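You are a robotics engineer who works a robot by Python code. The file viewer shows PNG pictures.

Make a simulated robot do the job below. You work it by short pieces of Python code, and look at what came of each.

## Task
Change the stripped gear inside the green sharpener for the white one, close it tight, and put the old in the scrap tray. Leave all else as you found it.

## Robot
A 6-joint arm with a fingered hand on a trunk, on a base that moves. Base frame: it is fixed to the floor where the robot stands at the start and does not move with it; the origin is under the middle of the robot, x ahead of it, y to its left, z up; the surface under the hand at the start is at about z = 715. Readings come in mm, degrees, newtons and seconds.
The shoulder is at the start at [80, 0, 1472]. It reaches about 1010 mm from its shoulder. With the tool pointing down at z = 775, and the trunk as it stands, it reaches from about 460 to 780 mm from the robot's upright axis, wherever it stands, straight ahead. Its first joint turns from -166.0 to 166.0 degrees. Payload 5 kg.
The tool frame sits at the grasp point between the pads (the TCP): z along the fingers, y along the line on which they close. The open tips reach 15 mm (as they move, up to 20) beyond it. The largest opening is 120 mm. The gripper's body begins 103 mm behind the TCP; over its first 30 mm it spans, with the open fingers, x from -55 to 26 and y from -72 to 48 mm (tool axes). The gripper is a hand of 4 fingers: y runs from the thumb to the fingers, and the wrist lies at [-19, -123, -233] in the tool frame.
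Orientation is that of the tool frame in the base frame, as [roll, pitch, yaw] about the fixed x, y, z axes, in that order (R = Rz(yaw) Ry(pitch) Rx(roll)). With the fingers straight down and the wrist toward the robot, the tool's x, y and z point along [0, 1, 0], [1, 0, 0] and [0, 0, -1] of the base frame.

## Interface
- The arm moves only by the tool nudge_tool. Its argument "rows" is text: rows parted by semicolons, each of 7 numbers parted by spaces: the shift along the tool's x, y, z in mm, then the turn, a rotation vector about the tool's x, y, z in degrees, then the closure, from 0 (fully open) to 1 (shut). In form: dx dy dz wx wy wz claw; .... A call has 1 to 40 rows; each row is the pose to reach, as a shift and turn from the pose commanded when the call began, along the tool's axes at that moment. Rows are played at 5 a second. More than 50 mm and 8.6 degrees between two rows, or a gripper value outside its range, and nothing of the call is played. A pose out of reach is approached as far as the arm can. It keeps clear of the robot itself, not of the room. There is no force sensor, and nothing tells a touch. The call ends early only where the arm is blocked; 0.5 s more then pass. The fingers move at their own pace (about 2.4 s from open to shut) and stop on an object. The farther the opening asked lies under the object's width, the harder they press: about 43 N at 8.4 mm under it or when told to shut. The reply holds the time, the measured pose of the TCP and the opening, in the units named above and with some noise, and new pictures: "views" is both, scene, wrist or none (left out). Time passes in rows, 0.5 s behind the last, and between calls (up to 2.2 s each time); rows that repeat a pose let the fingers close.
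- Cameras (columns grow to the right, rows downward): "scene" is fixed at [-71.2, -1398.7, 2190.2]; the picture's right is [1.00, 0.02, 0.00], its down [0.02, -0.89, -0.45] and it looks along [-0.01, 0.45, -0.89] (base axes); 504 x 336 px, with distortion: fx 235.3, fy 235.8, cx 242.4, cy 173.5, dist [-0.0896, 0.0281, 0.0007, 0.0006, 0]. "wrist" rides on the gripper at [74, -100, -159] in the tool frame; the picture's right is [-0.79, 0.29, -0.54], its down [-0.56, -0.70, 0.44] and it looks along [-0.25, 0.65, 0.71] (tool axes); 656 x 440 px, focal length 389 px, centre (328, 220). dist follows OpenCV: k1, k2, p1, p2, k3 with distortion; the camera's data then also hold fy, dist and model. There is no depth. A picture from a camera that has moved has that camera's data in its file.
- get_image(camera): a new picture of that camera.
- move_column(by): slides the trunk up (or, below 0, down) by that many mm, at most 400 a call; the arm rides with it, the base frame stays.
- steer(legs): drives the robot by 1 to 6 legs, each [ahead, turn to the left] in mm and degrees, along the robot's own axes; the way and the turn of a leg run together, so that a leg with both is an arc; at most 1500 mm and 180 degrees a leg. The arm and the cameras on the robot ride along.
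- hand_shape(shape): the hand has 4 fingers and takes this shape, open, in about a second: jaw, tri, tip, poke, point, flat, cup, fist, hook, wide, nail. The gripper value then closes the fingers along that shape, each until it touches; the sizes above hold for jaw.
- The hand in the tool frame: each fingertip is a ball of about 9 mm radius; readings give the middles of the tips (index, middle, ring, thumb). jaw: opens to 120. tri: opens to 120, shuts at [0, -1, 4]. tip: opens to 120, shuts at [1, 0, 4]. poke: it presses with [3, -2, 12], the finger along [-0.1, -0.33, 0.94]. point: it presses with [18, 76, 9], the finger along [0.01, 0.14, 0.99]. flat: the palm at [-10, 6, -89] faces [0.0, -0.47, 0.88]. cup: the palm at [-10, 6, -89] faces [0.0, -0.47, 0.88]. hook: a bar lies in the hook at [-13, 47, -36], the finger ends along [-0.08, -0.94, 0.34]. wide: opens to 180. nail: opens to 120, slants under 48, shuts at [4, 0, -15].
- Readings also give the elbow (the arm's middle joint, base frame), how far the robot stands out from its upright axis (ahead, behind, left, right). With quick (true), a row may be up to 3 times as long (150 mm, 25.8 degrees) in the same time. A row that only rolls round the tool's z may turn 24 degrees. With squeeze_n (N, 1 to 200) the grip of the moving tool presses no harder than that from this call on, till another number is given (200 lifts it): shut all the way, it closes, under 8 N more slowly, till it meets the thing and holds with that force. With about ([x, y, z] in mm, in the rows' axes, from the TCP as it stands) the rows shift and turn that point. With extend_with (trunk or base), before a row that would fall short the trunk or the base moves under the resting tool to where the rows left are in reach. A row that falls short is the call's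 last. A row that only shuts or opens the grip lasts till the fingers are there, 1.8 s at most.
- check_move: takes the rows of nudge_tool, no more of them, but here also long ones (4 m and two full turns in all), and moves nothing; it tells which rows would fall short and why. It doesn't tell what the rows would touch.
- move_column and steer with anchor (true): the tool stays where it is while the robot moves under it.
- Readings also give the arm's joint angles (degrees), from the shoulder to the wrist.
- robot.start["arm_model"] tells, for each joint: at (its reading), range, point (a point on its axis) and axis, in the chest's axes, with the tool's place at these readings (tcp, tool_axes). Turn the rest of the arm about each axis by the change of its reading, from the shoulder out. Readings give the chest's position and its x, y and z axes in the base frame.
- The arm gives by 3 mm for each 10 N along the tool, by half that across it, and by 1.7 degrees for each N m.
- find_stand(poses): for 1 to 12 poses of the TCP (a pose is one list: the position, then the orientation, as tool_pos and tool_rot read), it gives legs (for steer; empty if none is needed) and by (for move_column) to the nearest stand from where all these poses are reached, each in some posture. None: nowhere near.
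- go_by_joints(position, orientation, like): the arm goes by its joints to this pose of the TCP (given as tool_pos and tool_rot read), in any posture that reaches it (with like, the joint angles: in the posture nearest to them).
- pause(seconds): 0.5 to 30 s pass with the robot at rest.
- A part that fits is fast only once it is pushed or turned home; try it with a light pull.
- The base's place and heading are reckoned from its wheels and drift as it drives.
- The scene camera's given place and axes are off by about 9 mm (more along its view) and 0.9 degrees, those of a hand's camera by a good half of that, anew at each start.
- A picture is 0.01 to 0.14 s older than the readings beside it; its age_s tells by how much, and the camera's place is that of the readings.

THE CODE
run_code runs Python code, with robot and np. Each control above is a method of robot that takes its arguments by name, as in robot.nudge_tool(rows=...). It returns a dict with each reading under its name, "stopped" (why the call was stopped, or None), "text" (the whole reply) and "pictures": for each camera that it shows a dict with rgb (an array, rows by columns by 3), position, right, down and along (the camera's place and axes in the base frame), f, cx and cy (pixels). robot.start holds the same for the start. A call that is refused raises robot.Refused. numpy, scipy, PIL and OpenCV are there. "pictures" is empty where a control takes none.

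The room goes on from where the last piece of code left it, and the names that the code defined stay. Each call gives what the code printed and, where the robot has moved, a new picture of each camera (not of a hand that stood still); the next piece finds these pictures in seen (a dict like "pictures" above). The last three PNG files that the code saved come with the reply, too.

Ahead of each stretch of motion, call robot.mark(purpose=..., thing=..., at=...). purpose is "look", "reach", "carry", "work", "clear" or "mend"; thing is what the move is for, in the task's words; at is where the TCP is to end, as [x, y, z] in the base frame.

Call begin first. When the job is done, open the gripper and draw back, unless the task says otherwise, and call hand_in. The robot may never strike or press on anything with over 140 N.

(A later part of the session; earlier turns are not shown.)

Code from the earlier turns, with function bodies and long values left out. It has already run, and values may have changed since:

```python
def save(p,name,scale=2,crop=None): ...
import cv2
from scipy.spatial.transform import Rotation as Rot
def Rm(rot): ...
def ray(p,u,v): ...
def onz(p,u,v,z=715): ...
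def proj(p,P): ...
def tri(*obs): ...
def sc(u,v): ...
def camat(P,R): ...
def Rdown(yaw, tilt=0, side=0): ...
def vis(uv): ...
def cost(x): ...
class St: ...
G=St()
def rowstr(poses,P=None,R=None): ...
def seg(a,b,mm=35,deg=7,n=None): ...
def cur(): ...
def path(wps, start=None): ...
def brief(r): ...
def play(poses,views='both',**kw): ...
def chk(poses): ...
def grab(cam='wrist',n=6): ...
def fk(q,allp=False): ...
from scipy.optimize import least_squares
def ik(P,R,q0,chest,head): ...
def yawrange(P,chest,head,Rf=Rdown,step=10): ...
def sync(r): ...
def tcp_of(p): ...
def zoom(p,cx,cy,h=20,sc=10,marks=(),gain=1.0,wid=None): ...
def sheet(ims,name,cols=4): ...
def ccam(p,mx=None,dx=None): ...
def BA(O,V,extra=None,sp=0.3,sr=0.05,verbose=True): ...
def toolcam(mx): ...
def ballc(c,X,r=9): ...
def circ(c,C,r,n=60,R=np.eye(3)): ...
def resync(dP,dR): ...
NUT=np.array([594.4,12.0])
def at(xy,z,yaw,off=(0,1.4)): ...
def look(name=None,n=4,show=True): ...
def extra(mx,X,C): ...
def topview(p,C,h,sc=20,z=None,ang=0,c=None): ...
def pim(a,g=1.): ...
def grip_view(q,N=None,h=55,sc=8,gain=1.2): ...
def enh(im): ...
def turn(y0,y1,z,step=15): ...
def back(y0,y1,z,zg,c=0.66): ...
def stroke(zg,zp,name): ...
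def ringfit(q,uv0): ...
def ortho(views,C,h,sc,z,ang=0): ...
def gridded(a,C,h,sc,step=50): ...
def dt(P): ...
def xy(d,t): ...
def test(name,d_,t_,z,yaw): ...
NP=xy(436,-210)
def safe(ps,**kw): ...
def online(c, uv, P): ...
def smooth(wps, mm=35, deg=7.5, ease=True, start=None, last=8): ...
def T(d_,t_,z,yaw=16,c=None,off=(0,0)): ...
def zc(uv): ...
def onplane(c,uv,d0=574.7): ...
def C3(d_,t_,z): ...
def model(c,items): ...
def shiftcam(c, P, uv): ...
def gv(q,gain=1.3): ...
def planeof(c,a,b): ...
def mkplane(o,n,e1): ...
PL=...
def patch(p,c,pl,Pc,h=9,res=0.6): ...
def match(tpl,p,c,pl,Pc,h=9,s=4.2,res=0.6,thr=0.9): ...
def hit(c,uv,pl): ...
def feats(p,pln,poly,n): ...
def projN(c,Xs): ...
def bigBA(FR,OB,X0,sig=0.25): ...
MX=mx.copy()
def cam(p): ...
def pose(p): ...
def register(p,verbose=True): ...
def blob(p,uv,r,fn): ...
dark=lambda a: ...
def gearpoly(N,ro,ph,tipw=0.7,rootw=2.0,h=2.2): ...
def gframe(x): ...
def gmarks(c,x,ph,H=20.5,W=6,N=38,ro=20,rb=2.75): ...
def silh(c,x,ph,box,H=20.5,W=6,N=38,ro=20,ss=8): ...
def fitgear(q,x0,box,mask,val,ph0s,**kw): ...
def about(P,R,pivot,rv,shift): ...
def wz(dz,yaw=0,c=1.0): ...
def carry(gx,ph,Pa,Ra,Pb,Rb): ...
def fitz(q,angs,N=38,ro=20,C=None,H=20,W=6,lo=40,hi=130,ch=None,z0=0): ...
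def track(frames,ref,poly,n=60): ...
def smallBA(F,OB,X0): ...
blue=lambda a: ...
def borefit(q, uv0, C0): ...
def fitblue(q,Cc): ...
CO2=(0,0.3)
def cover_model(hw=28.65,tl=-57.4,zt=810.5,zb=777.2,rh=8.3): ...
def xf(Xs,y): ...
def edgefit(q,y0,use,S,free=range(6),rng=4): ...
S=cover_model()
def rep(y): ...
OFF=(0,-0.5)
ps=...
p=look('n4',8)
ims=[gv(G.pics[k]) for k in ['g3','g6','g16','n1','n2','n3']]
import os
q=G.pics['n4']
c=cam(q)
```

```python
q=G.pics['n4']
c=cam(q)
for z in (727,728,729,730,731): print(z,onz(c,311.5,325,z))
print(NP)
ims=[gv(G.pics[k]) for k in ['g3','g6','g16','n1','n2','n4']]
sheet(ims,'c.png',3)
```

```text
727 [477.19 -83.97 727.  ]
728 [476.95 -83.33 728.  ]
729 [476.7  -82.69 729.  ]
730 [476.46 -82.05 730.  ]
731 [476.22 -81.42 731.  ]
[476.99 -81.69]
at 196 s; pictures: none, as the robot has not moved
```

View /workdir/runs/start0/c.png

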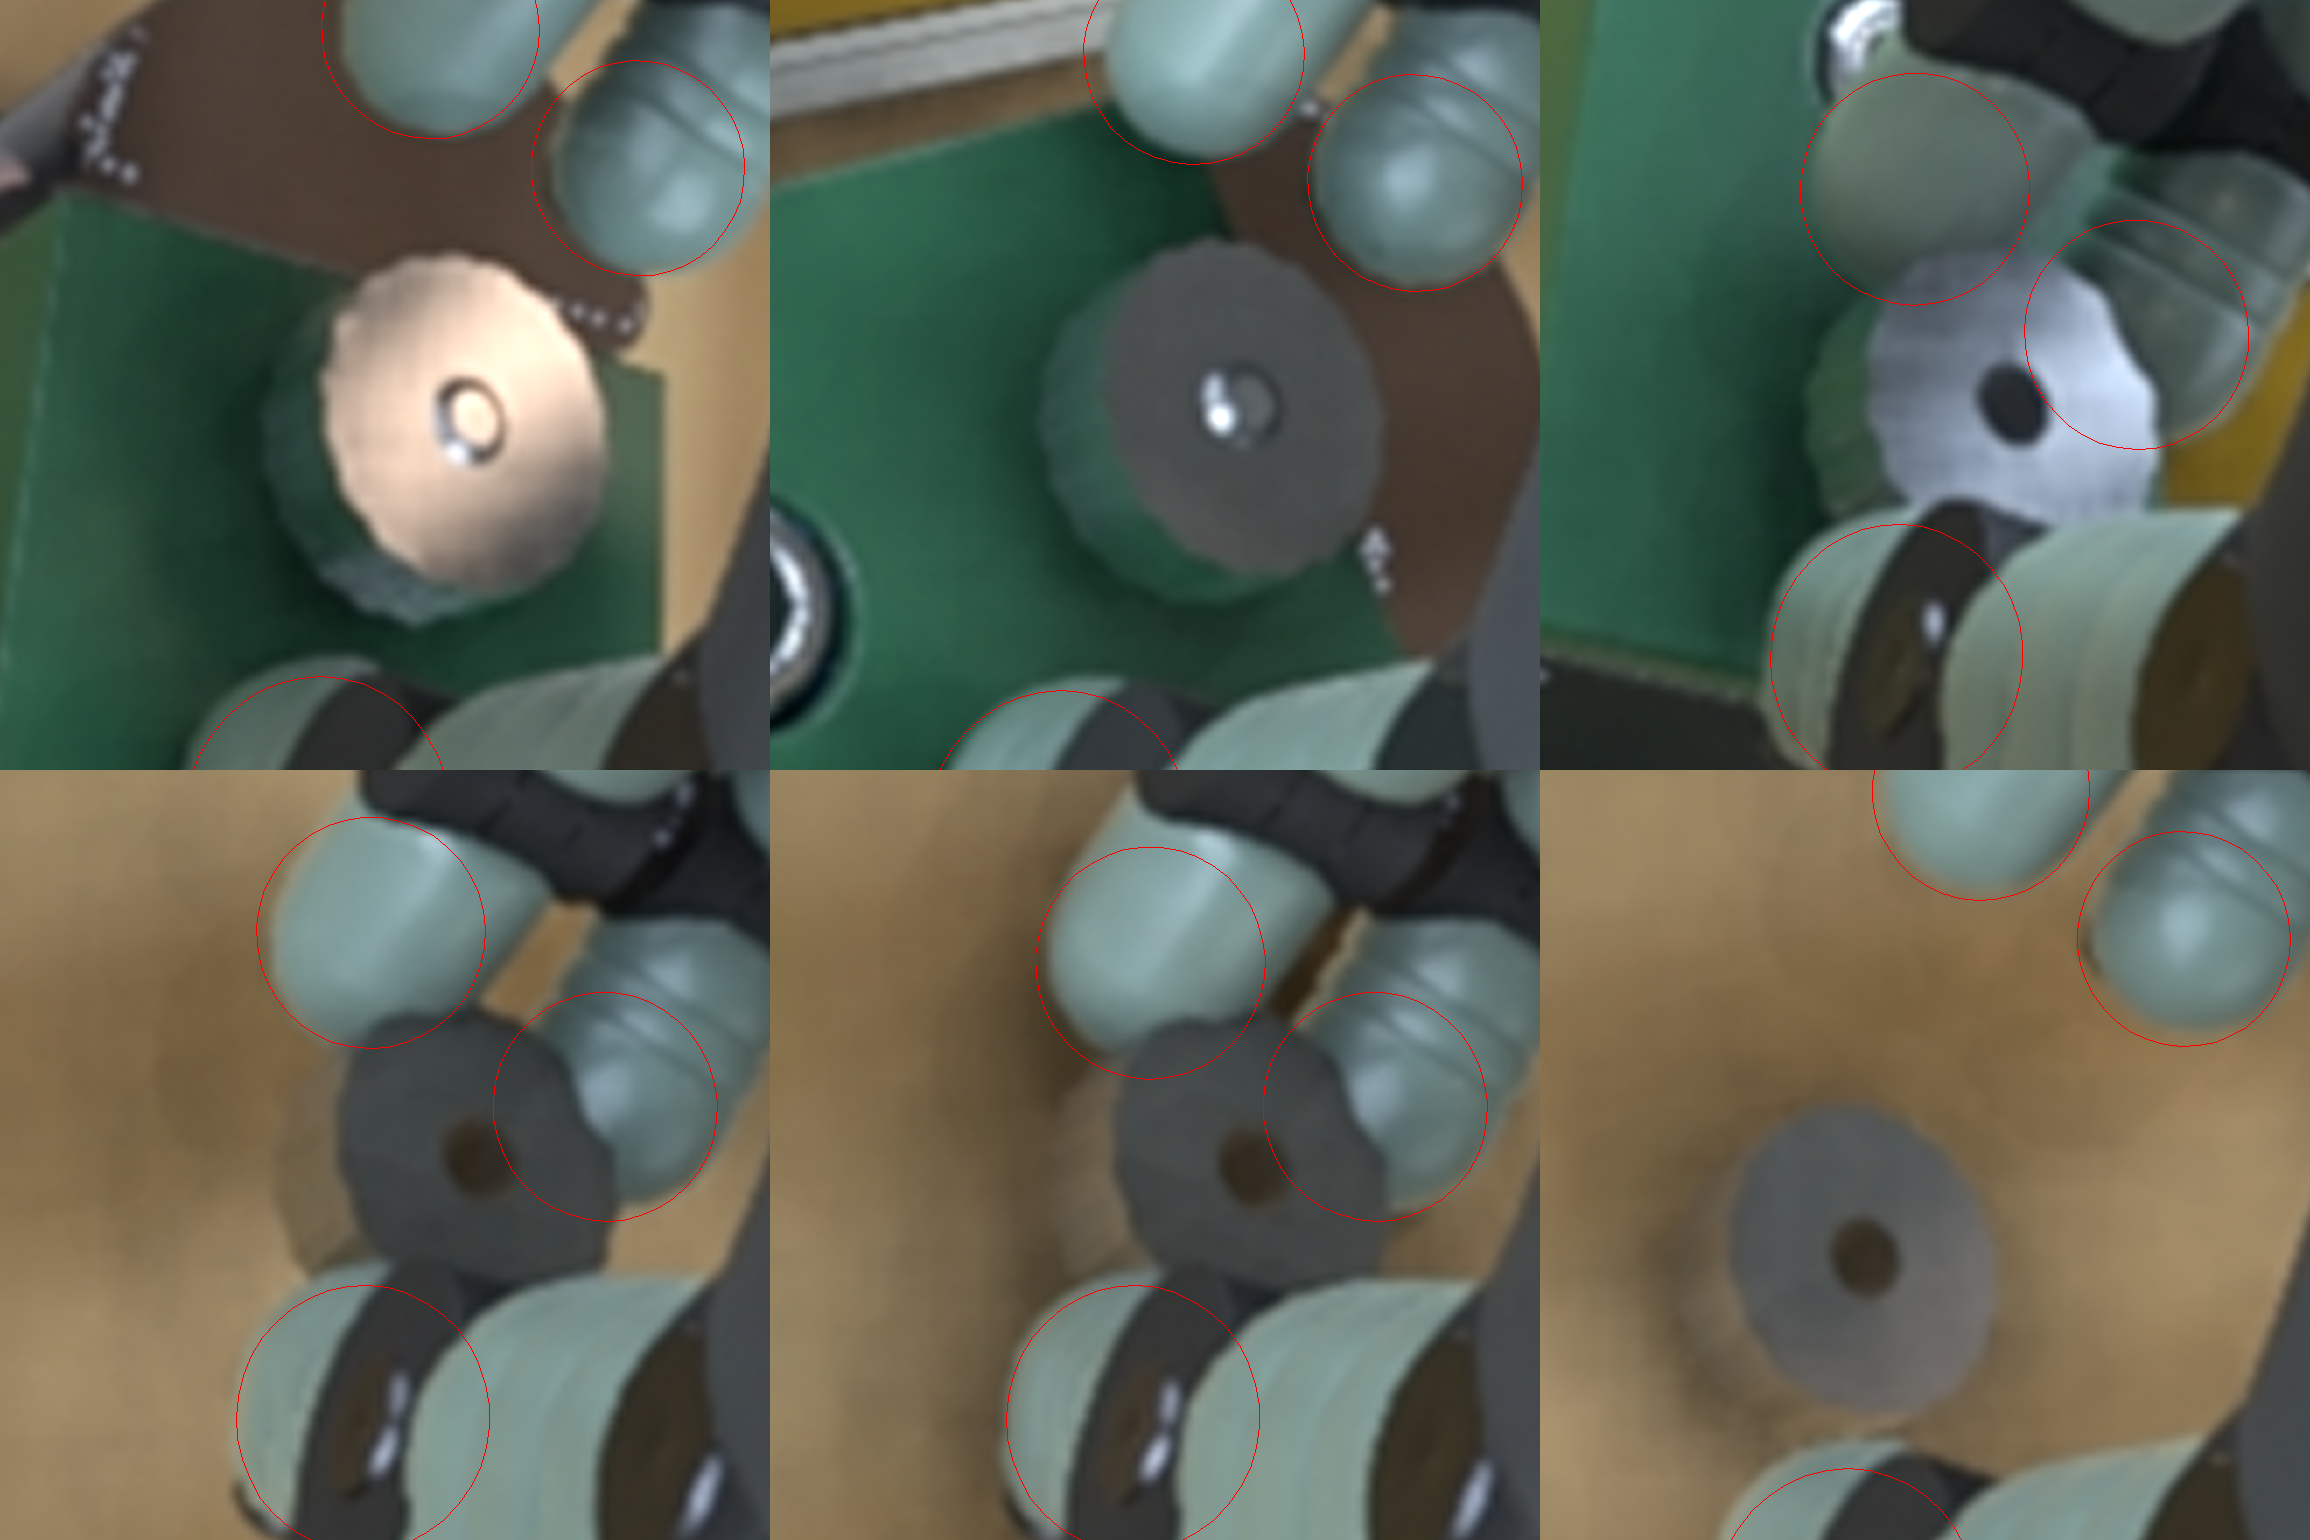

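```python
robot.mark(purpose="reach",thing="knurled nut of the sharpener",at=[float(v) for v in at(NP,730,-30,OFF)[0]])
ps=[(*at(NP,z,-30,OFF),c) for z,c in [(743,.66),(735,.70),(731.5,.74),(731,.78),(730,1.0),(729.5,1.0),(729.5,1.0),(729.5,1.0)]]
r=safe(ps,squeeze_n=10)
q=look('n5')
print(q['ft'])
sheet([gv(G.pics[k]) for k in ['n2','n5']],'a.png',2)
```

```text
{'time_s': 199.2, 'tool_pos': [477.2, -81.6, 729.7], 'tool_rot': [-179.6, -0.1, 60.1], 'opening': 17.1, 'joint angles': [117.6, 0.7, 0.0, 90.2, 17.1, -58.0, -29.3], 'fingertips': [[10.5, 15.8, 4.7], [-11.3, 16.0, 4.7], [-33.4, -7.1, -74.0], [0.4, -19.1, 2.3]], 'stopped': None}
  err [-0.23  0.34  0.2 ] [0.29 0.3  0.1 ]
true tcp [476.84 -81.83 729.81] dP [-0.59  0.11  0.31] dR [0.36 0.21 0.06]
[[ 10.5  15.8   4.7]
 [-11.3  16.    4.7]
 [-33.4  -7.1 -74. ]
 [  0.4 -19.1   2.3]]
at 199 s; pictures: scene, wrist, a.png
```

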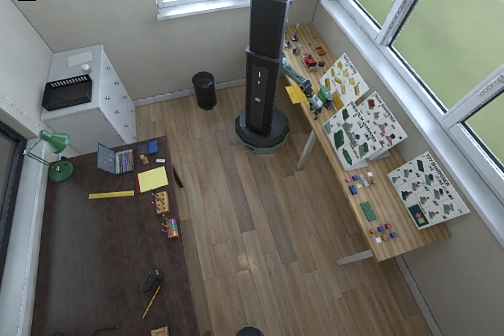

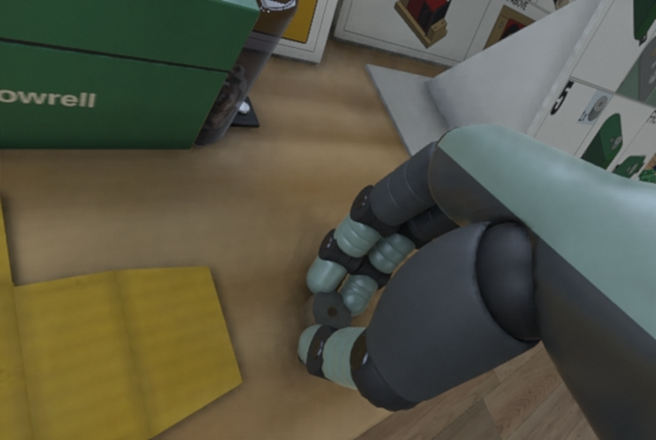

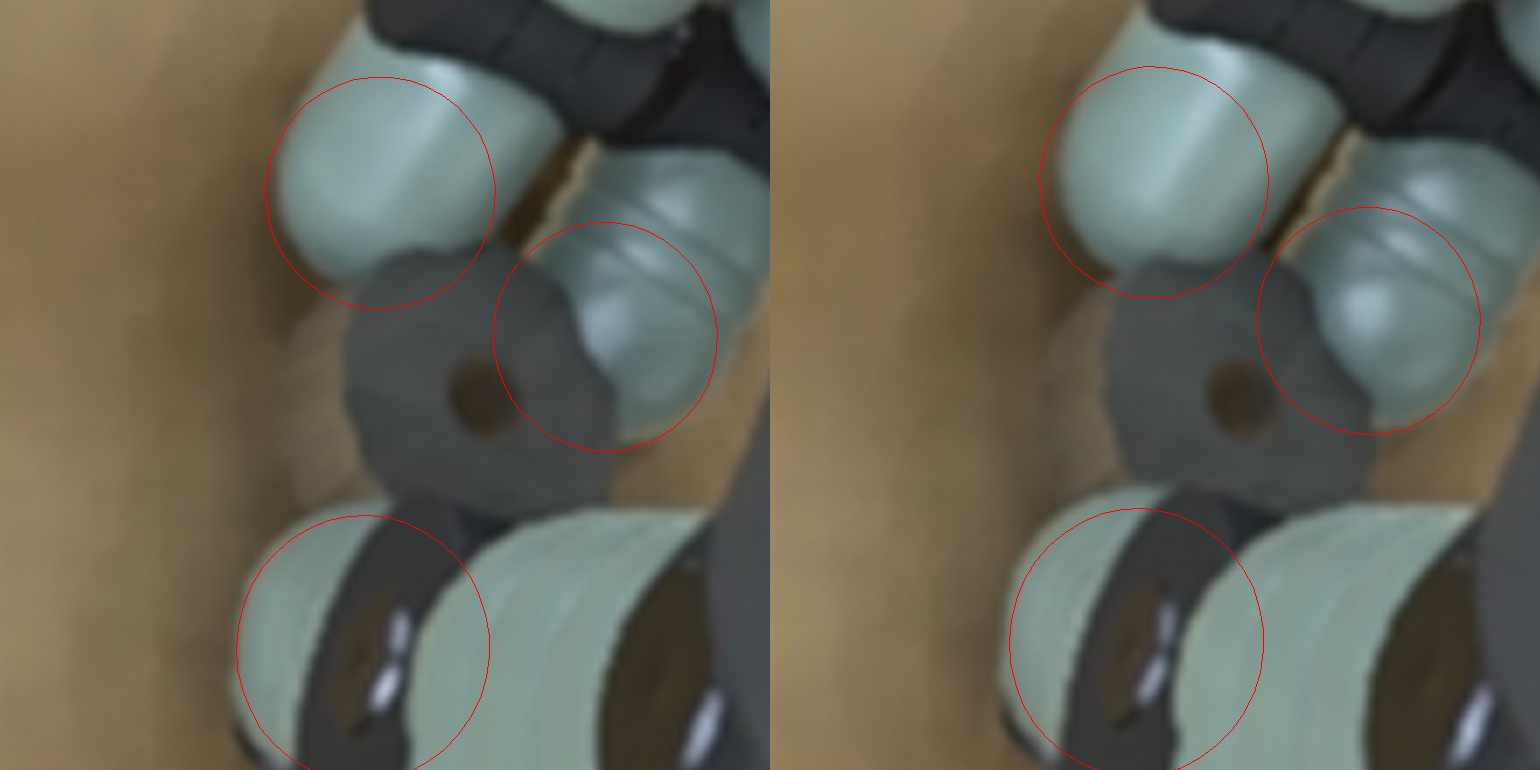

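```python
robot.mark(purpose="carry",thing="knurled nut onto the sharpener's stud",at=[float(v) for v in at(NUT,828,90,OFF)[0]])
ps=[(*at(NP,z,-30,OFF),1.0) for z in (733,741,755)]
r=safe(ps)
q=look('n6')
print(q['ft'])
sheet([gv(G.pics[k]) for k in ['n1','n5','n6']],'a.png',3)
```

```text
{'time_s': 200.3, 'tool_pos': [477.4, -81.7, 755.9], 'tool_rot': [-179.6, 0.0, 60.1], 'opening': 17.4, 'joint angles': [117.6, 0.4, 0.0, 94.7, 16.3, -62.0, -27.9], 'fingertips': [[10.1, 17.2, 4.3], [-11.6, 15.6, 4.1], [-32.5, -5.3, -78.1], [0.3, -18.7, 3.3]], 'stopped': None}
  err [-0.03  0.24  0.9 ] [0.2  0.35 0.1 ]
true tcp [476.63 -81.58 755.38] dP [-0.79  0.36  0.38] dR [0.24 0.06 0.05]
[[ 10.1  17.2   4.3]
 [-11.6  15.6   4.1]
 [-32.5  -5.3 -78.1]
 [  0.3 -18.7   3.3]]
at 200 s; pictures: scene, wrist
```

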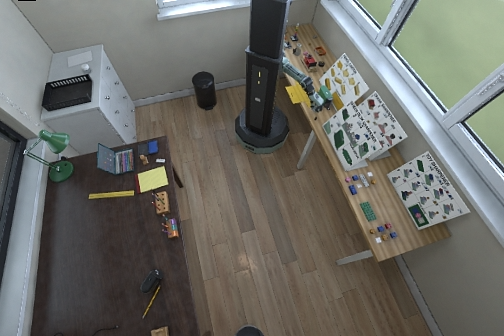

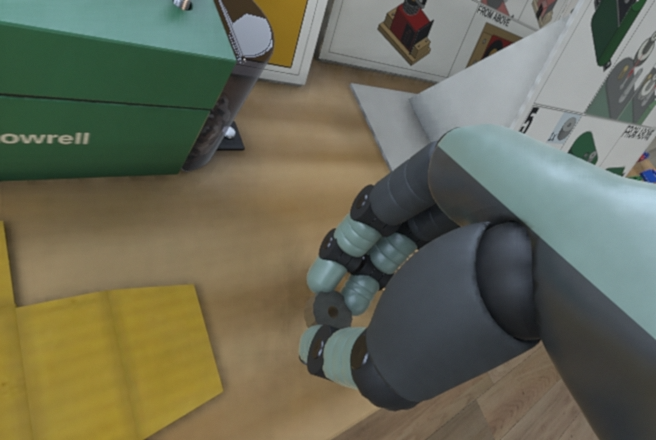

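View /workdir/runs/start0/a.png

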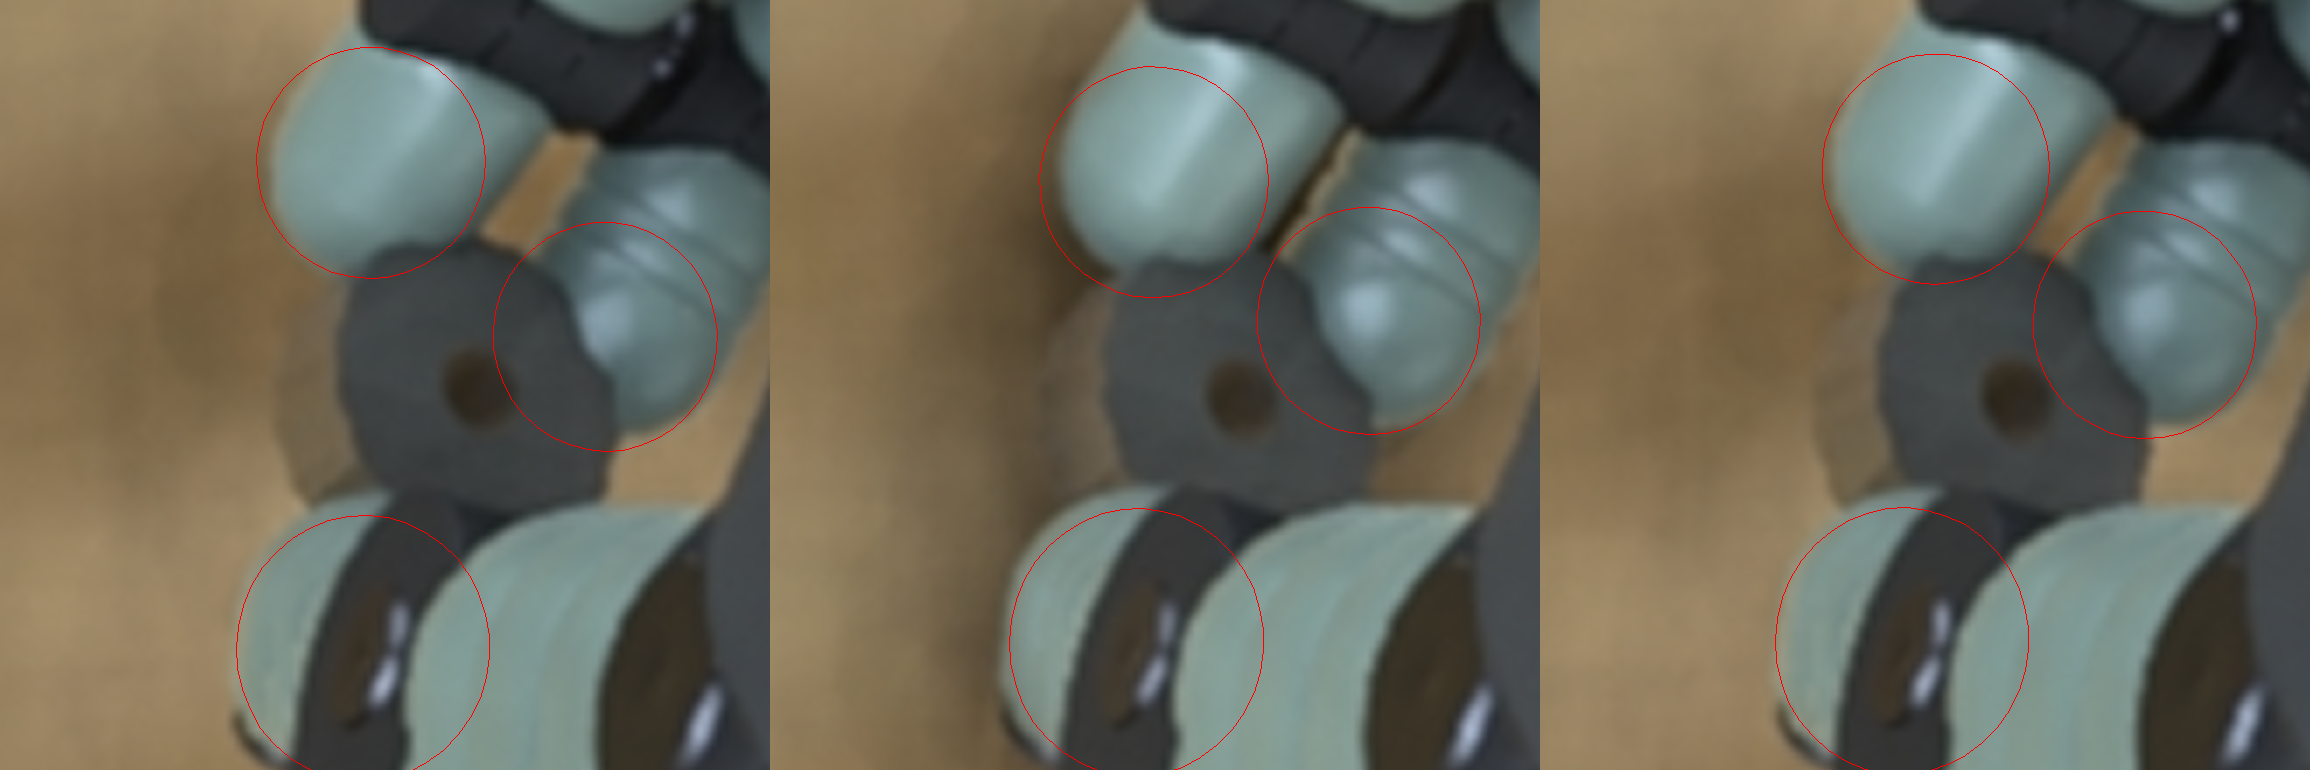

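```python
wps=[(*at(NP+np.array([12,8]),818,-14,OFF),1.0),(*at((550,-30),854,15,OFF),1.0),(*at(NUT+np.array([-2,-2]),850,58,OFF),1.0),(*at(NUT,841,90,OFF),1.0)]
ps=smooth(wps,mm=25)
for p_,R_,c_ in ps: print(dt(p_[:2]).round(1) if True else '',p_.round(1))
rc=robot.check_move(rows=rowstr(ps));print(rc['text'])
```

```text
[ 439.  -209.5] [479.8 -80.4 767.2]
[ 445.  -207.5] [485.  -76.8 791.2]
[ 455.5 -203.9] [494.1 -70.4 812.5]
[ 470.7 -198.5] [507.2 -61.1 826.9]
[ 488.2 -192.2] [522.3 -50.2 837.4]
[ 504.4 -186.1] [536.1 -39.8 844.4]
[ 518.1 -180.4] [547.8 -30.6 848.9]
[ 530.1 -175.1] [557.8 -22.2 851.4]
[ 540.4 -170.1] [566.4 -14.6 852.2]
[ 549.6 -165.4] [573.9  -7.5 851.8]
[ 557.6 -161.2] [580.4  -1.3 850.9]
[ 564.3 -157.7] [585.9   4.  849.9]
[ 569.3 -155. ] [590.    7.9 848.5]
[ 572.4 -153.3] [592.5  10.4 846.8]
[ 573.8 -152.5] [593.6  11.6 844.9]
[ 574.4 -152.1] [594.1  12.1 842.8]
[ 574.7 -151.9] [594.3  12.4 841.5]
[ 574.8 -151.8] [594.4  12.5 841. ]
every row is in reach
fingertips at the last pose, as now bent (base frame): [[584.0, 30.0, 837.0], [607.0, 29.0, 837.0], [629.0, 7.0, 919.0], [595.0, -6.0, 838.0]]
at 200 s; pictures: scene, wrist
```

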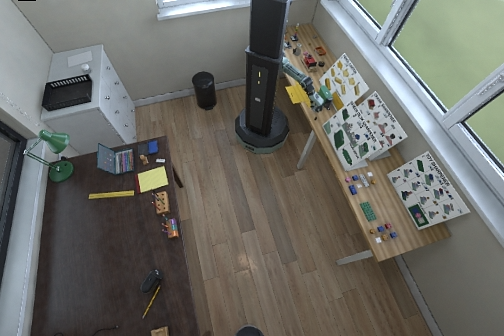

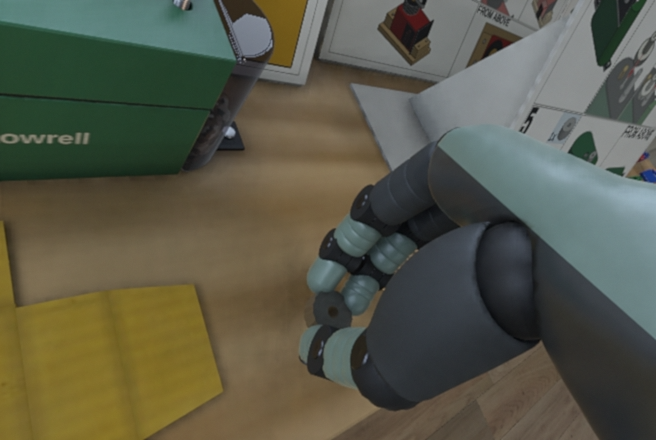

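```python
r=play(ps,views=None)
q=look('n7',n=6)
print(q['ft'])
sheet([gv(G.pics[k]) for k in ['g16','n7']],'a.png',2)
sheet([zoom(G.pics[k],328,220,h=220,wid=328,sc=1.6,gain=1.2) for k in ['g16','n7']],'b.png',2)
```

```text
{'time_s': 204.2, 'tool_pos': [594.7, 12.9, 840.6], 'tool_rot': [179.5, -0.3, 180.0], 'opening': 16.0, 'joint angles': [102.2, 36.2, 0.0, 56.0, 31.2, -114.6, -121.5], 'fingertips': [[12.5, 16.6, 5.6], [-12.1, 16.6, 5.6], [-32.5, -5.3, -78.1], [-0.2, -18.0, 3.1]], 'stopped': None}
  err [ 0.3  0.4 -0.4] [ 0.5  0.3 -0. ]
true tcp [592.39  11.66 840.9 ] dP [-2.01 -0.84 -0.1 ] dR [0.5  0.3  0.05]
[[ 12.5  16.6   5.6]
 [-12.1  16.6   5.6]
 [-32.5  -5.3 -78.1]
 [ -0.2 -18.    3.1]]
at 204 s; pictures: scene, wrist, a.png
```

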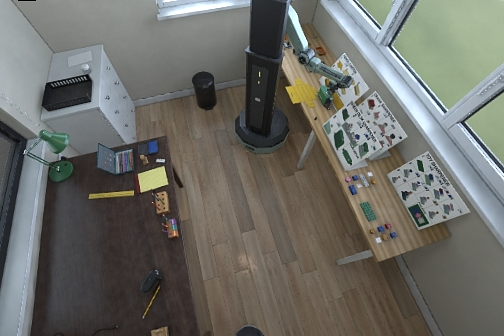

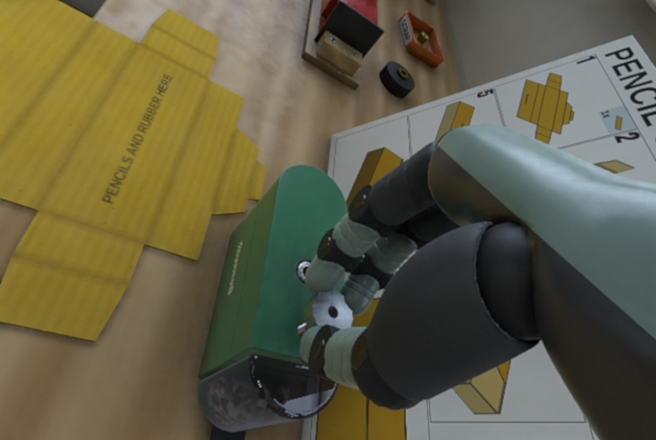

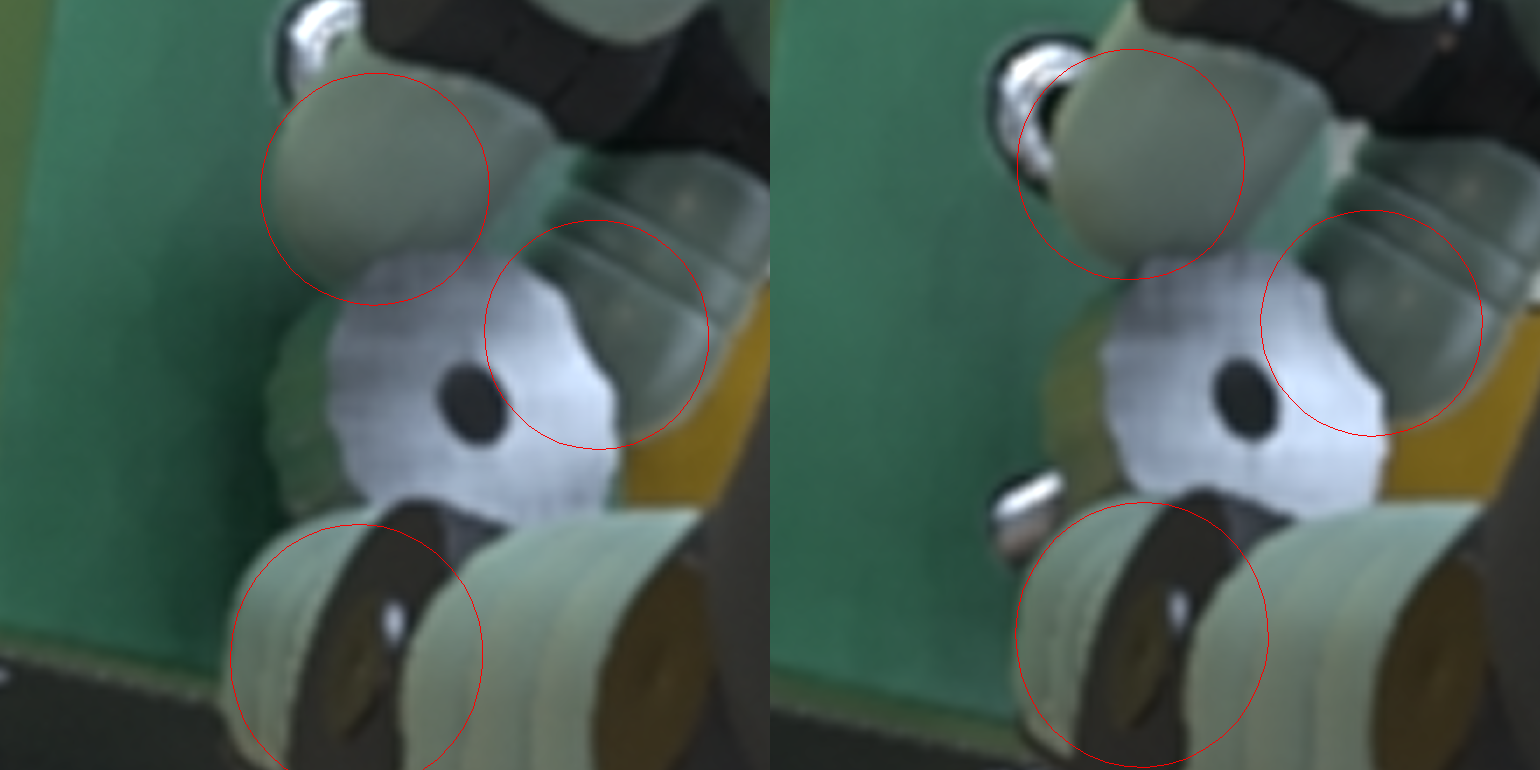

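```python
a,b=G.pics['g16'],G.pics['n7']
ca=cam(a);cb=cam(b)
print(tcp_of(a)[0],tcp_of(b)[0])
def relreg(a,b,pts,ca=None,show=None):
    # pts: (u,v,z) in picture a ; local affine-warped template match into b ; fit pose of b
    ca=ca or cam(a);ga=a['rgbf'].mean(2).astype(np.float32);gb=b['rgbf'].mean(2).astype(np.float32)
    dx=np.zeros(6)
    for it in range(3):
        cb=ccam(b,MX,dx);X=[];U=[]
        for u,v,z in pts:
            P=onz(ca,u,v,z);ub=projN(cb,P[None])[0]
            h=9;s=4
            gx,gy=np.meshgrid(np.arange(-h,h+1)+np.floor(ub[0])+.5,np.arange(-h,h+1)+np.floor(ub[1])+.5)
            W=np.array([onz(cb,x,y,z) for x,y in zip(gx.ravel(),gy.ravel())]);ua=projN(ca,W)
            tpl=cv2.remap(ga,(ua[:,0]-.5).reshape(gx.shape).astype(np.float32),(ua[:,1]-.5).reshape(gx.shape).astype(np.float32),cv2.INTER_CUBIC)
            x0,y0=int(np.floor(ub[0])),int(np.floor(ub[1]))
            if x0-h-s<0 or y0-h-s<0 or x0+h+s>=656 or y0+h+s>=440: continue
            m=cv2.matchTemplate(gb[y0-h-s:y0+h+s+1,x0-h-s:x0+h+s+1],tpl,cv2.TM_CCOEFF_NORMED)
            j,i=np.unravel_index(m.argmax(),m.shape)
            if m.max()<.85 or i in(0,2*s) or j in (0,2*s): continue
            A=np.array([[1,x,y,x*x,x*y,y*y] for y in(-1,0,1) for x in(-1,0,1)]);k=np.linalg.lstsq(A,m[j-1:j+2,i-1:i+2].ravel(),rcond=None)[0]
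            d=np.linalg.solve([[2*k[3],k[4]],[k[4],2*k[5]]],-k[1:3])
            if np.abs(d).max()>1.2: continue
            X.append(P);U.append(ub+np.array([i-s,j-s])+d)
        X=np.array(X);U=np.array(U)
        r=least_squares(lambda d:np.r_[((projN(ccam(b,MX,d),X)-U)/.2).ravel(),d/[2,2,2,.3,.3,.3]],dx,loss='soft_l1',f_scale=1.5);dx=r.x
    res=projN(ccam(b,MX,dx),X)-U
    print(len(X),'dx',dx.round(2),'rms',np.sqrt((res**2).mean()).round(2))
    return dx,X,res
ga=a['rgbf'].mean(2).astype(np.float32)
mask=np.zeros(ga.shape,np.uint8);cv2.fillPoly(mask,[np.array([(12,12),(280,12),(270,150),(215,215),(185,330),(12,420)])],255)
cs=cv2.goodFeaturesToTrack(ga,40,0.01,10,mask=mask)[:,0]
pts=[(u+.5,v+.5,718) for u,v in cs]
im=zoom(a,328,220,h=220,wid=328,sc=2,gain=1.2,marks=[p[:2] for p in pts]);im.save('c.png')
zoom(b,328,220,h=220,wid=328,sc=2,gain=1.2).save('d.png')
dx,X,res=relreg(a,b,pts)
```

```text
[593.56  12.28 829.56] [592.39  11.66 840.9 ]
38 dx [ 0.55  0.64 -0.35  0.22 -0.06  0.03] rms 0.44
at 204 s; pictures: c.png, d.png
```

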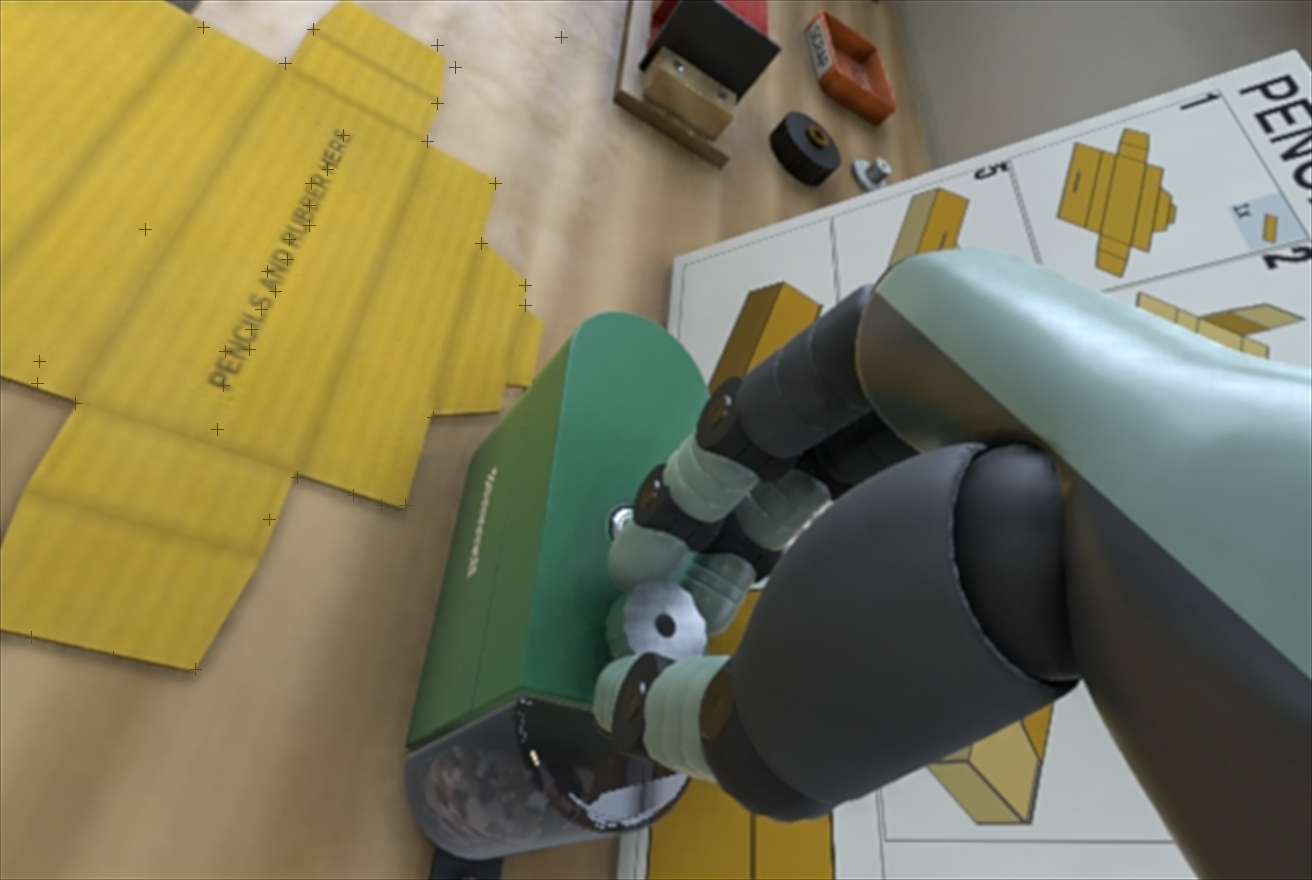

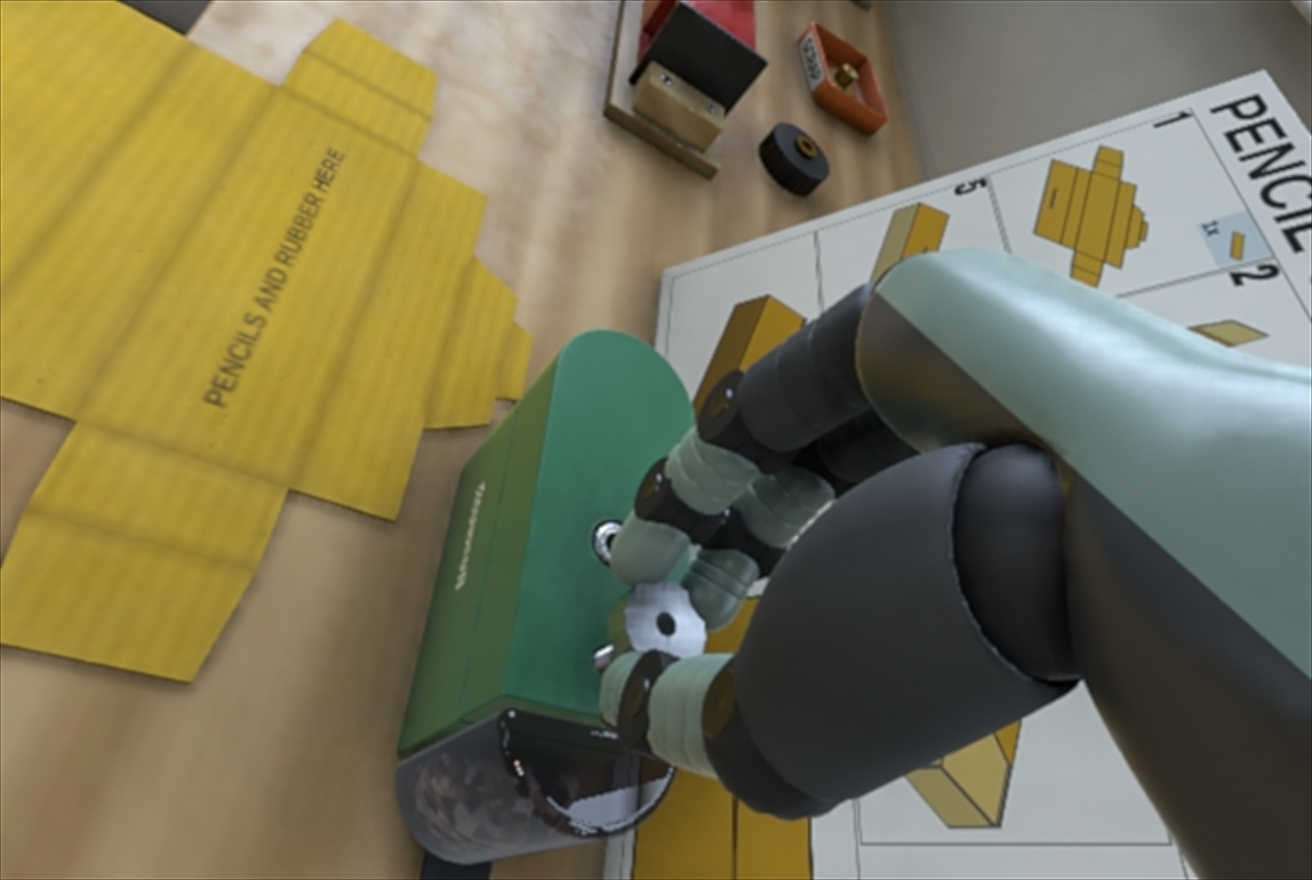

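```python
b['dx']=dx
tc=toolcam(MX)
def holefit(q,uv0=(333,312)):
    g=q['rgbf'].mean(2);u0,v0=int(uv0[0]),int(uv0[1]);sub=g[v0-8:v0+9,u0-8:u0+9];yy,xx=np.mgrid[v0-8:v0+9,u0-8:u0+9]+.5
    from scipy.special import erf
    def f(x):
        a_=np.radians(x[3]);dx_=xx-x[0];dy_=yy-x[1];X_=dx_*np.cos(a_)+dy_*np.sin(a_);Y_=-dx_*np.sin(a_)+dy_*np.cos(a_)
        o=.5*(1-erf((np.hypot(X_/x[2],Y_)-x[4])/x[9]));bg=x[5]+x[6]*(xx-u0)+x[7]*(yy-v0)
        return (bg*(1-o)+o*x[8]-sub).ravel()
    return least_squares(f,[uv0[0],uv0[1],.78,-25,6,sub.max(),0,0,sub.min(),1]).x
ha,hb=holefit(a),holefit(b);print(ha[:5],hb[:5])
Pa,Ra=pose(a);Pb,Rb=pose(b);print(Pa,Pb, Rot.from_matrix(Rb@Ra.T).as_rotvec(degrees=True))
Ta=onz(tc,ha[0],ha[1],.3);Wa=Pa+Ra@Ta;print('hole in tool then',Ta,'world',Wa)
for zt in (.3,1,1.6):
    Tb=onz(tc,hb[0],hb[1],zt);Wb=Pb+Rb@Tb;print(zt,'hole in tool now',Tb,'world',Wb,'stud-hole',(Wa-Wb)[:2])
cb=cam(b)
def cyl(z,r): return projN(cb,np.array([[Wa[0]+r*np.cos(t),Wa[1]+r*np.sin(t),z] for t in np.linspace(0,2*np.pi,30)]))
Tb=onz(tc,hb[0],hb[1],1.0)
def tcyl(z,r): return projN(tc,np.array([[Tb[0]+r*np.cos(t),Tb[1]+r*np.sin(t),z] for t in np.linspace(0,2*np.pi,40)]))
zoom(b,318,318,h=35,wid=45,sc=14,gain=1.4,marks=[cyl(810,2.5),cyl(810,3.2),cyl(823.5,2.5),tcyl(1,13),tcyl(13,13),tcyl(1,3)]).save('e.png')
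```

```text
[332.61 312.77   0.75 -26.46   6.26] [333.01 312.09   0.71 -21.35   6.24]
[593.56  12.28 829.56] [592.94  12.3  840.55] [ 0.16  0.06 -0.19]
hole in tool then [-0.81  0.5   0.3 ] world [594.36  12.78 829.26]
0.3 hole in tool now [-0.91  0.97  0.3 ] world [593.84  13.27 840.26] stud-hole [ 0.52 -0.49]
1 hole in tool now [-1.25  1.4   1.  ] world [594.18  13.71 839.56] stud-hole [ 0.18 -0.93]
1.6 hole in tool now [-1.54  1.76  1.6 ] world [594.47  14.08 838.97] stud-hole [-0.11 -1.3 ]
at 204 s; pictures: e.png
```

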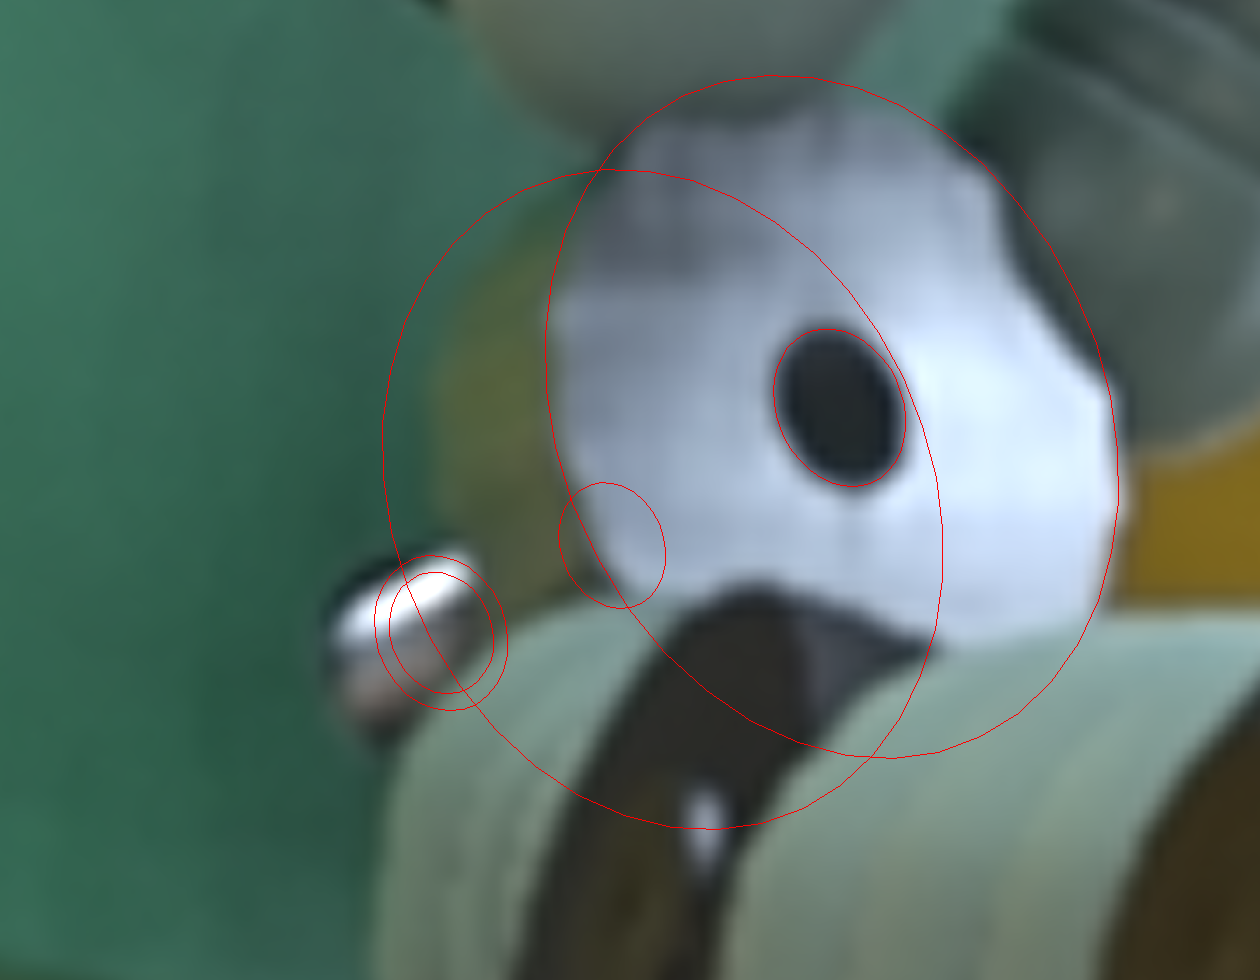

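```python
NUT0=np.array(NUT,float).copy()
N1=NUT0+np.array([0.1,-1.1])
ps=[(*at(N1,z,90,OFF),1.0) for z in (840.6,839.3,837.5,835.5,834.5)]
r=play(ps,views=None)
q=look('n8',n=6)
def state(q):
    dx,_,_=relreg(G.pics['g16'],q,pts);q['dx']=dx;P,R=pose(q);h=holefit(q);Tb=onz(tc,h[0],h[1],1.4)
    print('reg tcp',P,'cmd',q['cmd'][0],'rot',Rot.from_matrix(R@q['cmd'][1].T).as_rotvec(degrees=True),'hole px',h[:2],'stud-hole',(Wa-(P+R@Tb))[:2])
state(q)
sheet([gv(G.pics[k]) for k in ['n7','n8']],'a.png',2)
```

```text
{'time_s': 205.6, 'tool_pos': [595.8, 10.8, 834.5], 'tool_rot': [179.6, -0.4, 179.9], 'opening': 16.4, 'joint angles': [102.3, 36.6, 0.0, 54.4, 30.8, -113.5, -122.1], 'fingertips': [[12.5, 16.6, 5.6], [-12.1, 16.1, 3.9], [-32.5, -5.3, -78.1], [0.0, -19.1, 2.8]], 'stopped': None}
  err [ 1.3 -0.6  0. ] [ 0.4  0.4 -0.1]
true tcp [594.08  10.58 834.36] dP [-0.42 -0.82 -0.14] dR [ 0.49  0.32 -0.14]
38 dx [-0.33 -0.15  0.94  0.09  0.1   0.1 ] rms 0.17
reg tcp [593.75  10.43 835.3 ] cmd [594.5  11.4 834.5] rot [ 0.58  0.42 -0.04] hole px [332.49 312.02] stud-hole [-0.52  0.83]
at 206 s; pictures: scene, wrist, a.png
```

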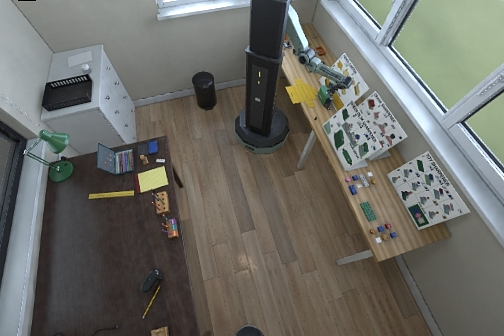

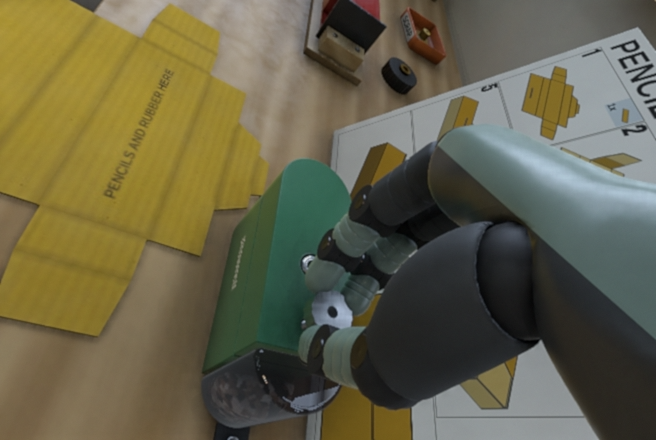

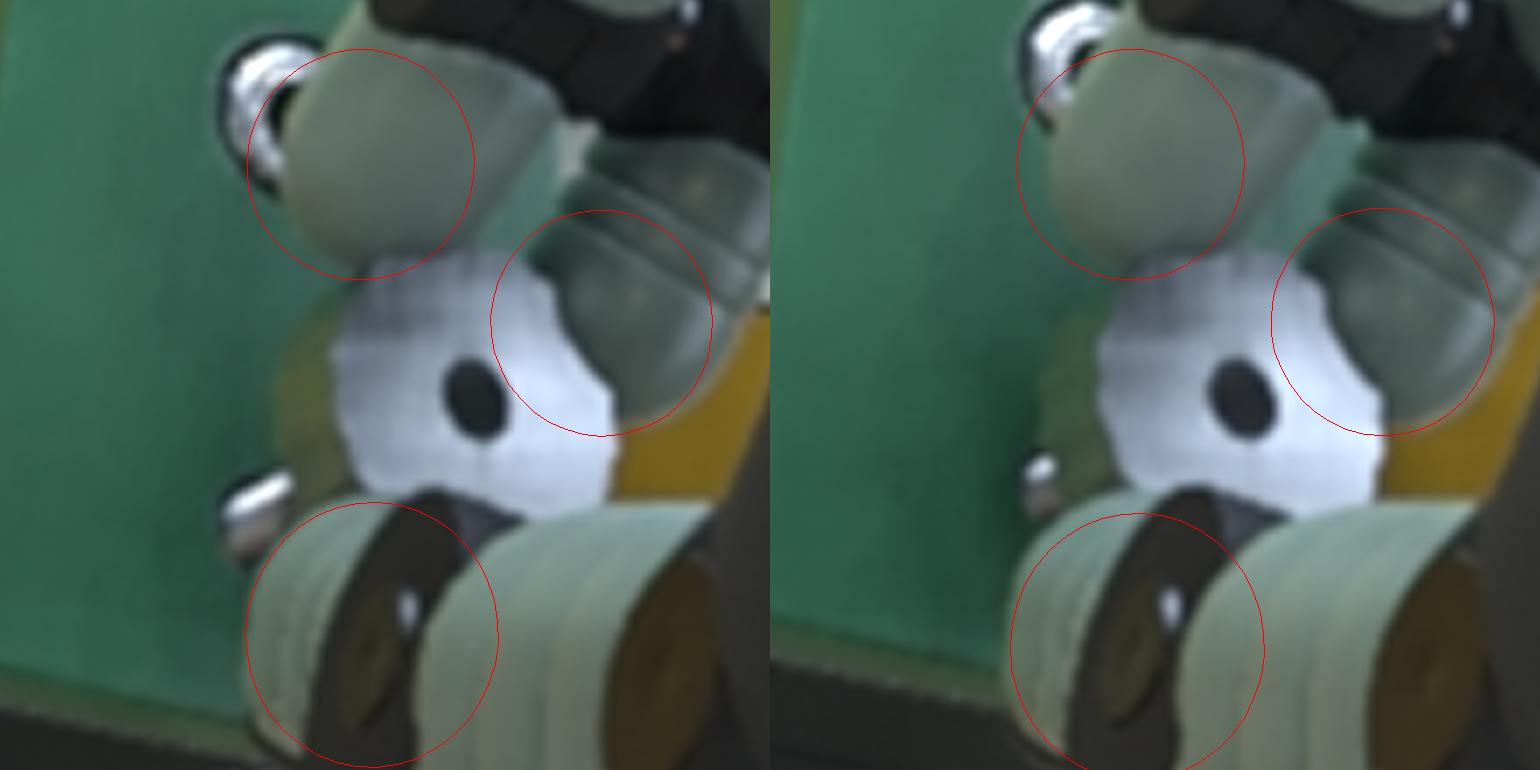

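```python
for k in ['g15','g16','n7','n8']: print(k,holefit(G.pics[k])[:5])
a=G.pics['g16'];ca=cam(a)
# more landmarks: standing sheet and the sharpener
print(PL if not isinstance(PL,dict) else {k:v for k,v in PL.items()})
sheet([zoom(G.pics[k],325,312,h=32,wid=36,sc=10,gain=1.3) for k in ['g16','n7','n8']],'f.png',3)
```

```text
g15 [333.09 315.75   0.41 -23.8    6.01]
g16 [332.61 312.77   0.75 -26.46   6.26]
n7 [333.01 312.09   0.71 -21.35   6.24]
n8 [332.49 312.02   0.73 -25.44   6.17]
{'sheet': {'o': array([708.62, 101.54, 856.58]), 'e1': array([ 0.26, -0.97,  0.01]), 'e2': array([0.48, 0.14, 0.87]), 'n': array([-0.84, -0.22,  0.5 ])}, 'table': {'o': array([480.63, 137.82, 718.4 ]), 'e1': array([ 0.28, -0.96, -0.  ]), 'e2': array([ 0.96,  0.28, -0.  ]), 'n': array([0., 0., 1.])}, 'front': {'o': array([552.51,  54.4 , 745.  ]), 'e1': array([ 0.28, -0.96,  0.  ]), 'e2': array([-0.,  0.,  1.]), 'n': array([-0.96, -0.28, -0.  ])}, 'screw': {'o': array([552.44, 158.41, 720.  ]), 'e1': array([ 0.28, -0.96, -0.  ]), 'e2': array([ 0.96,  0.28, -0.  ]), 'n': array([0., 0., 1.])}}
at 206 s; pictures: none, as the robot has not moved
```

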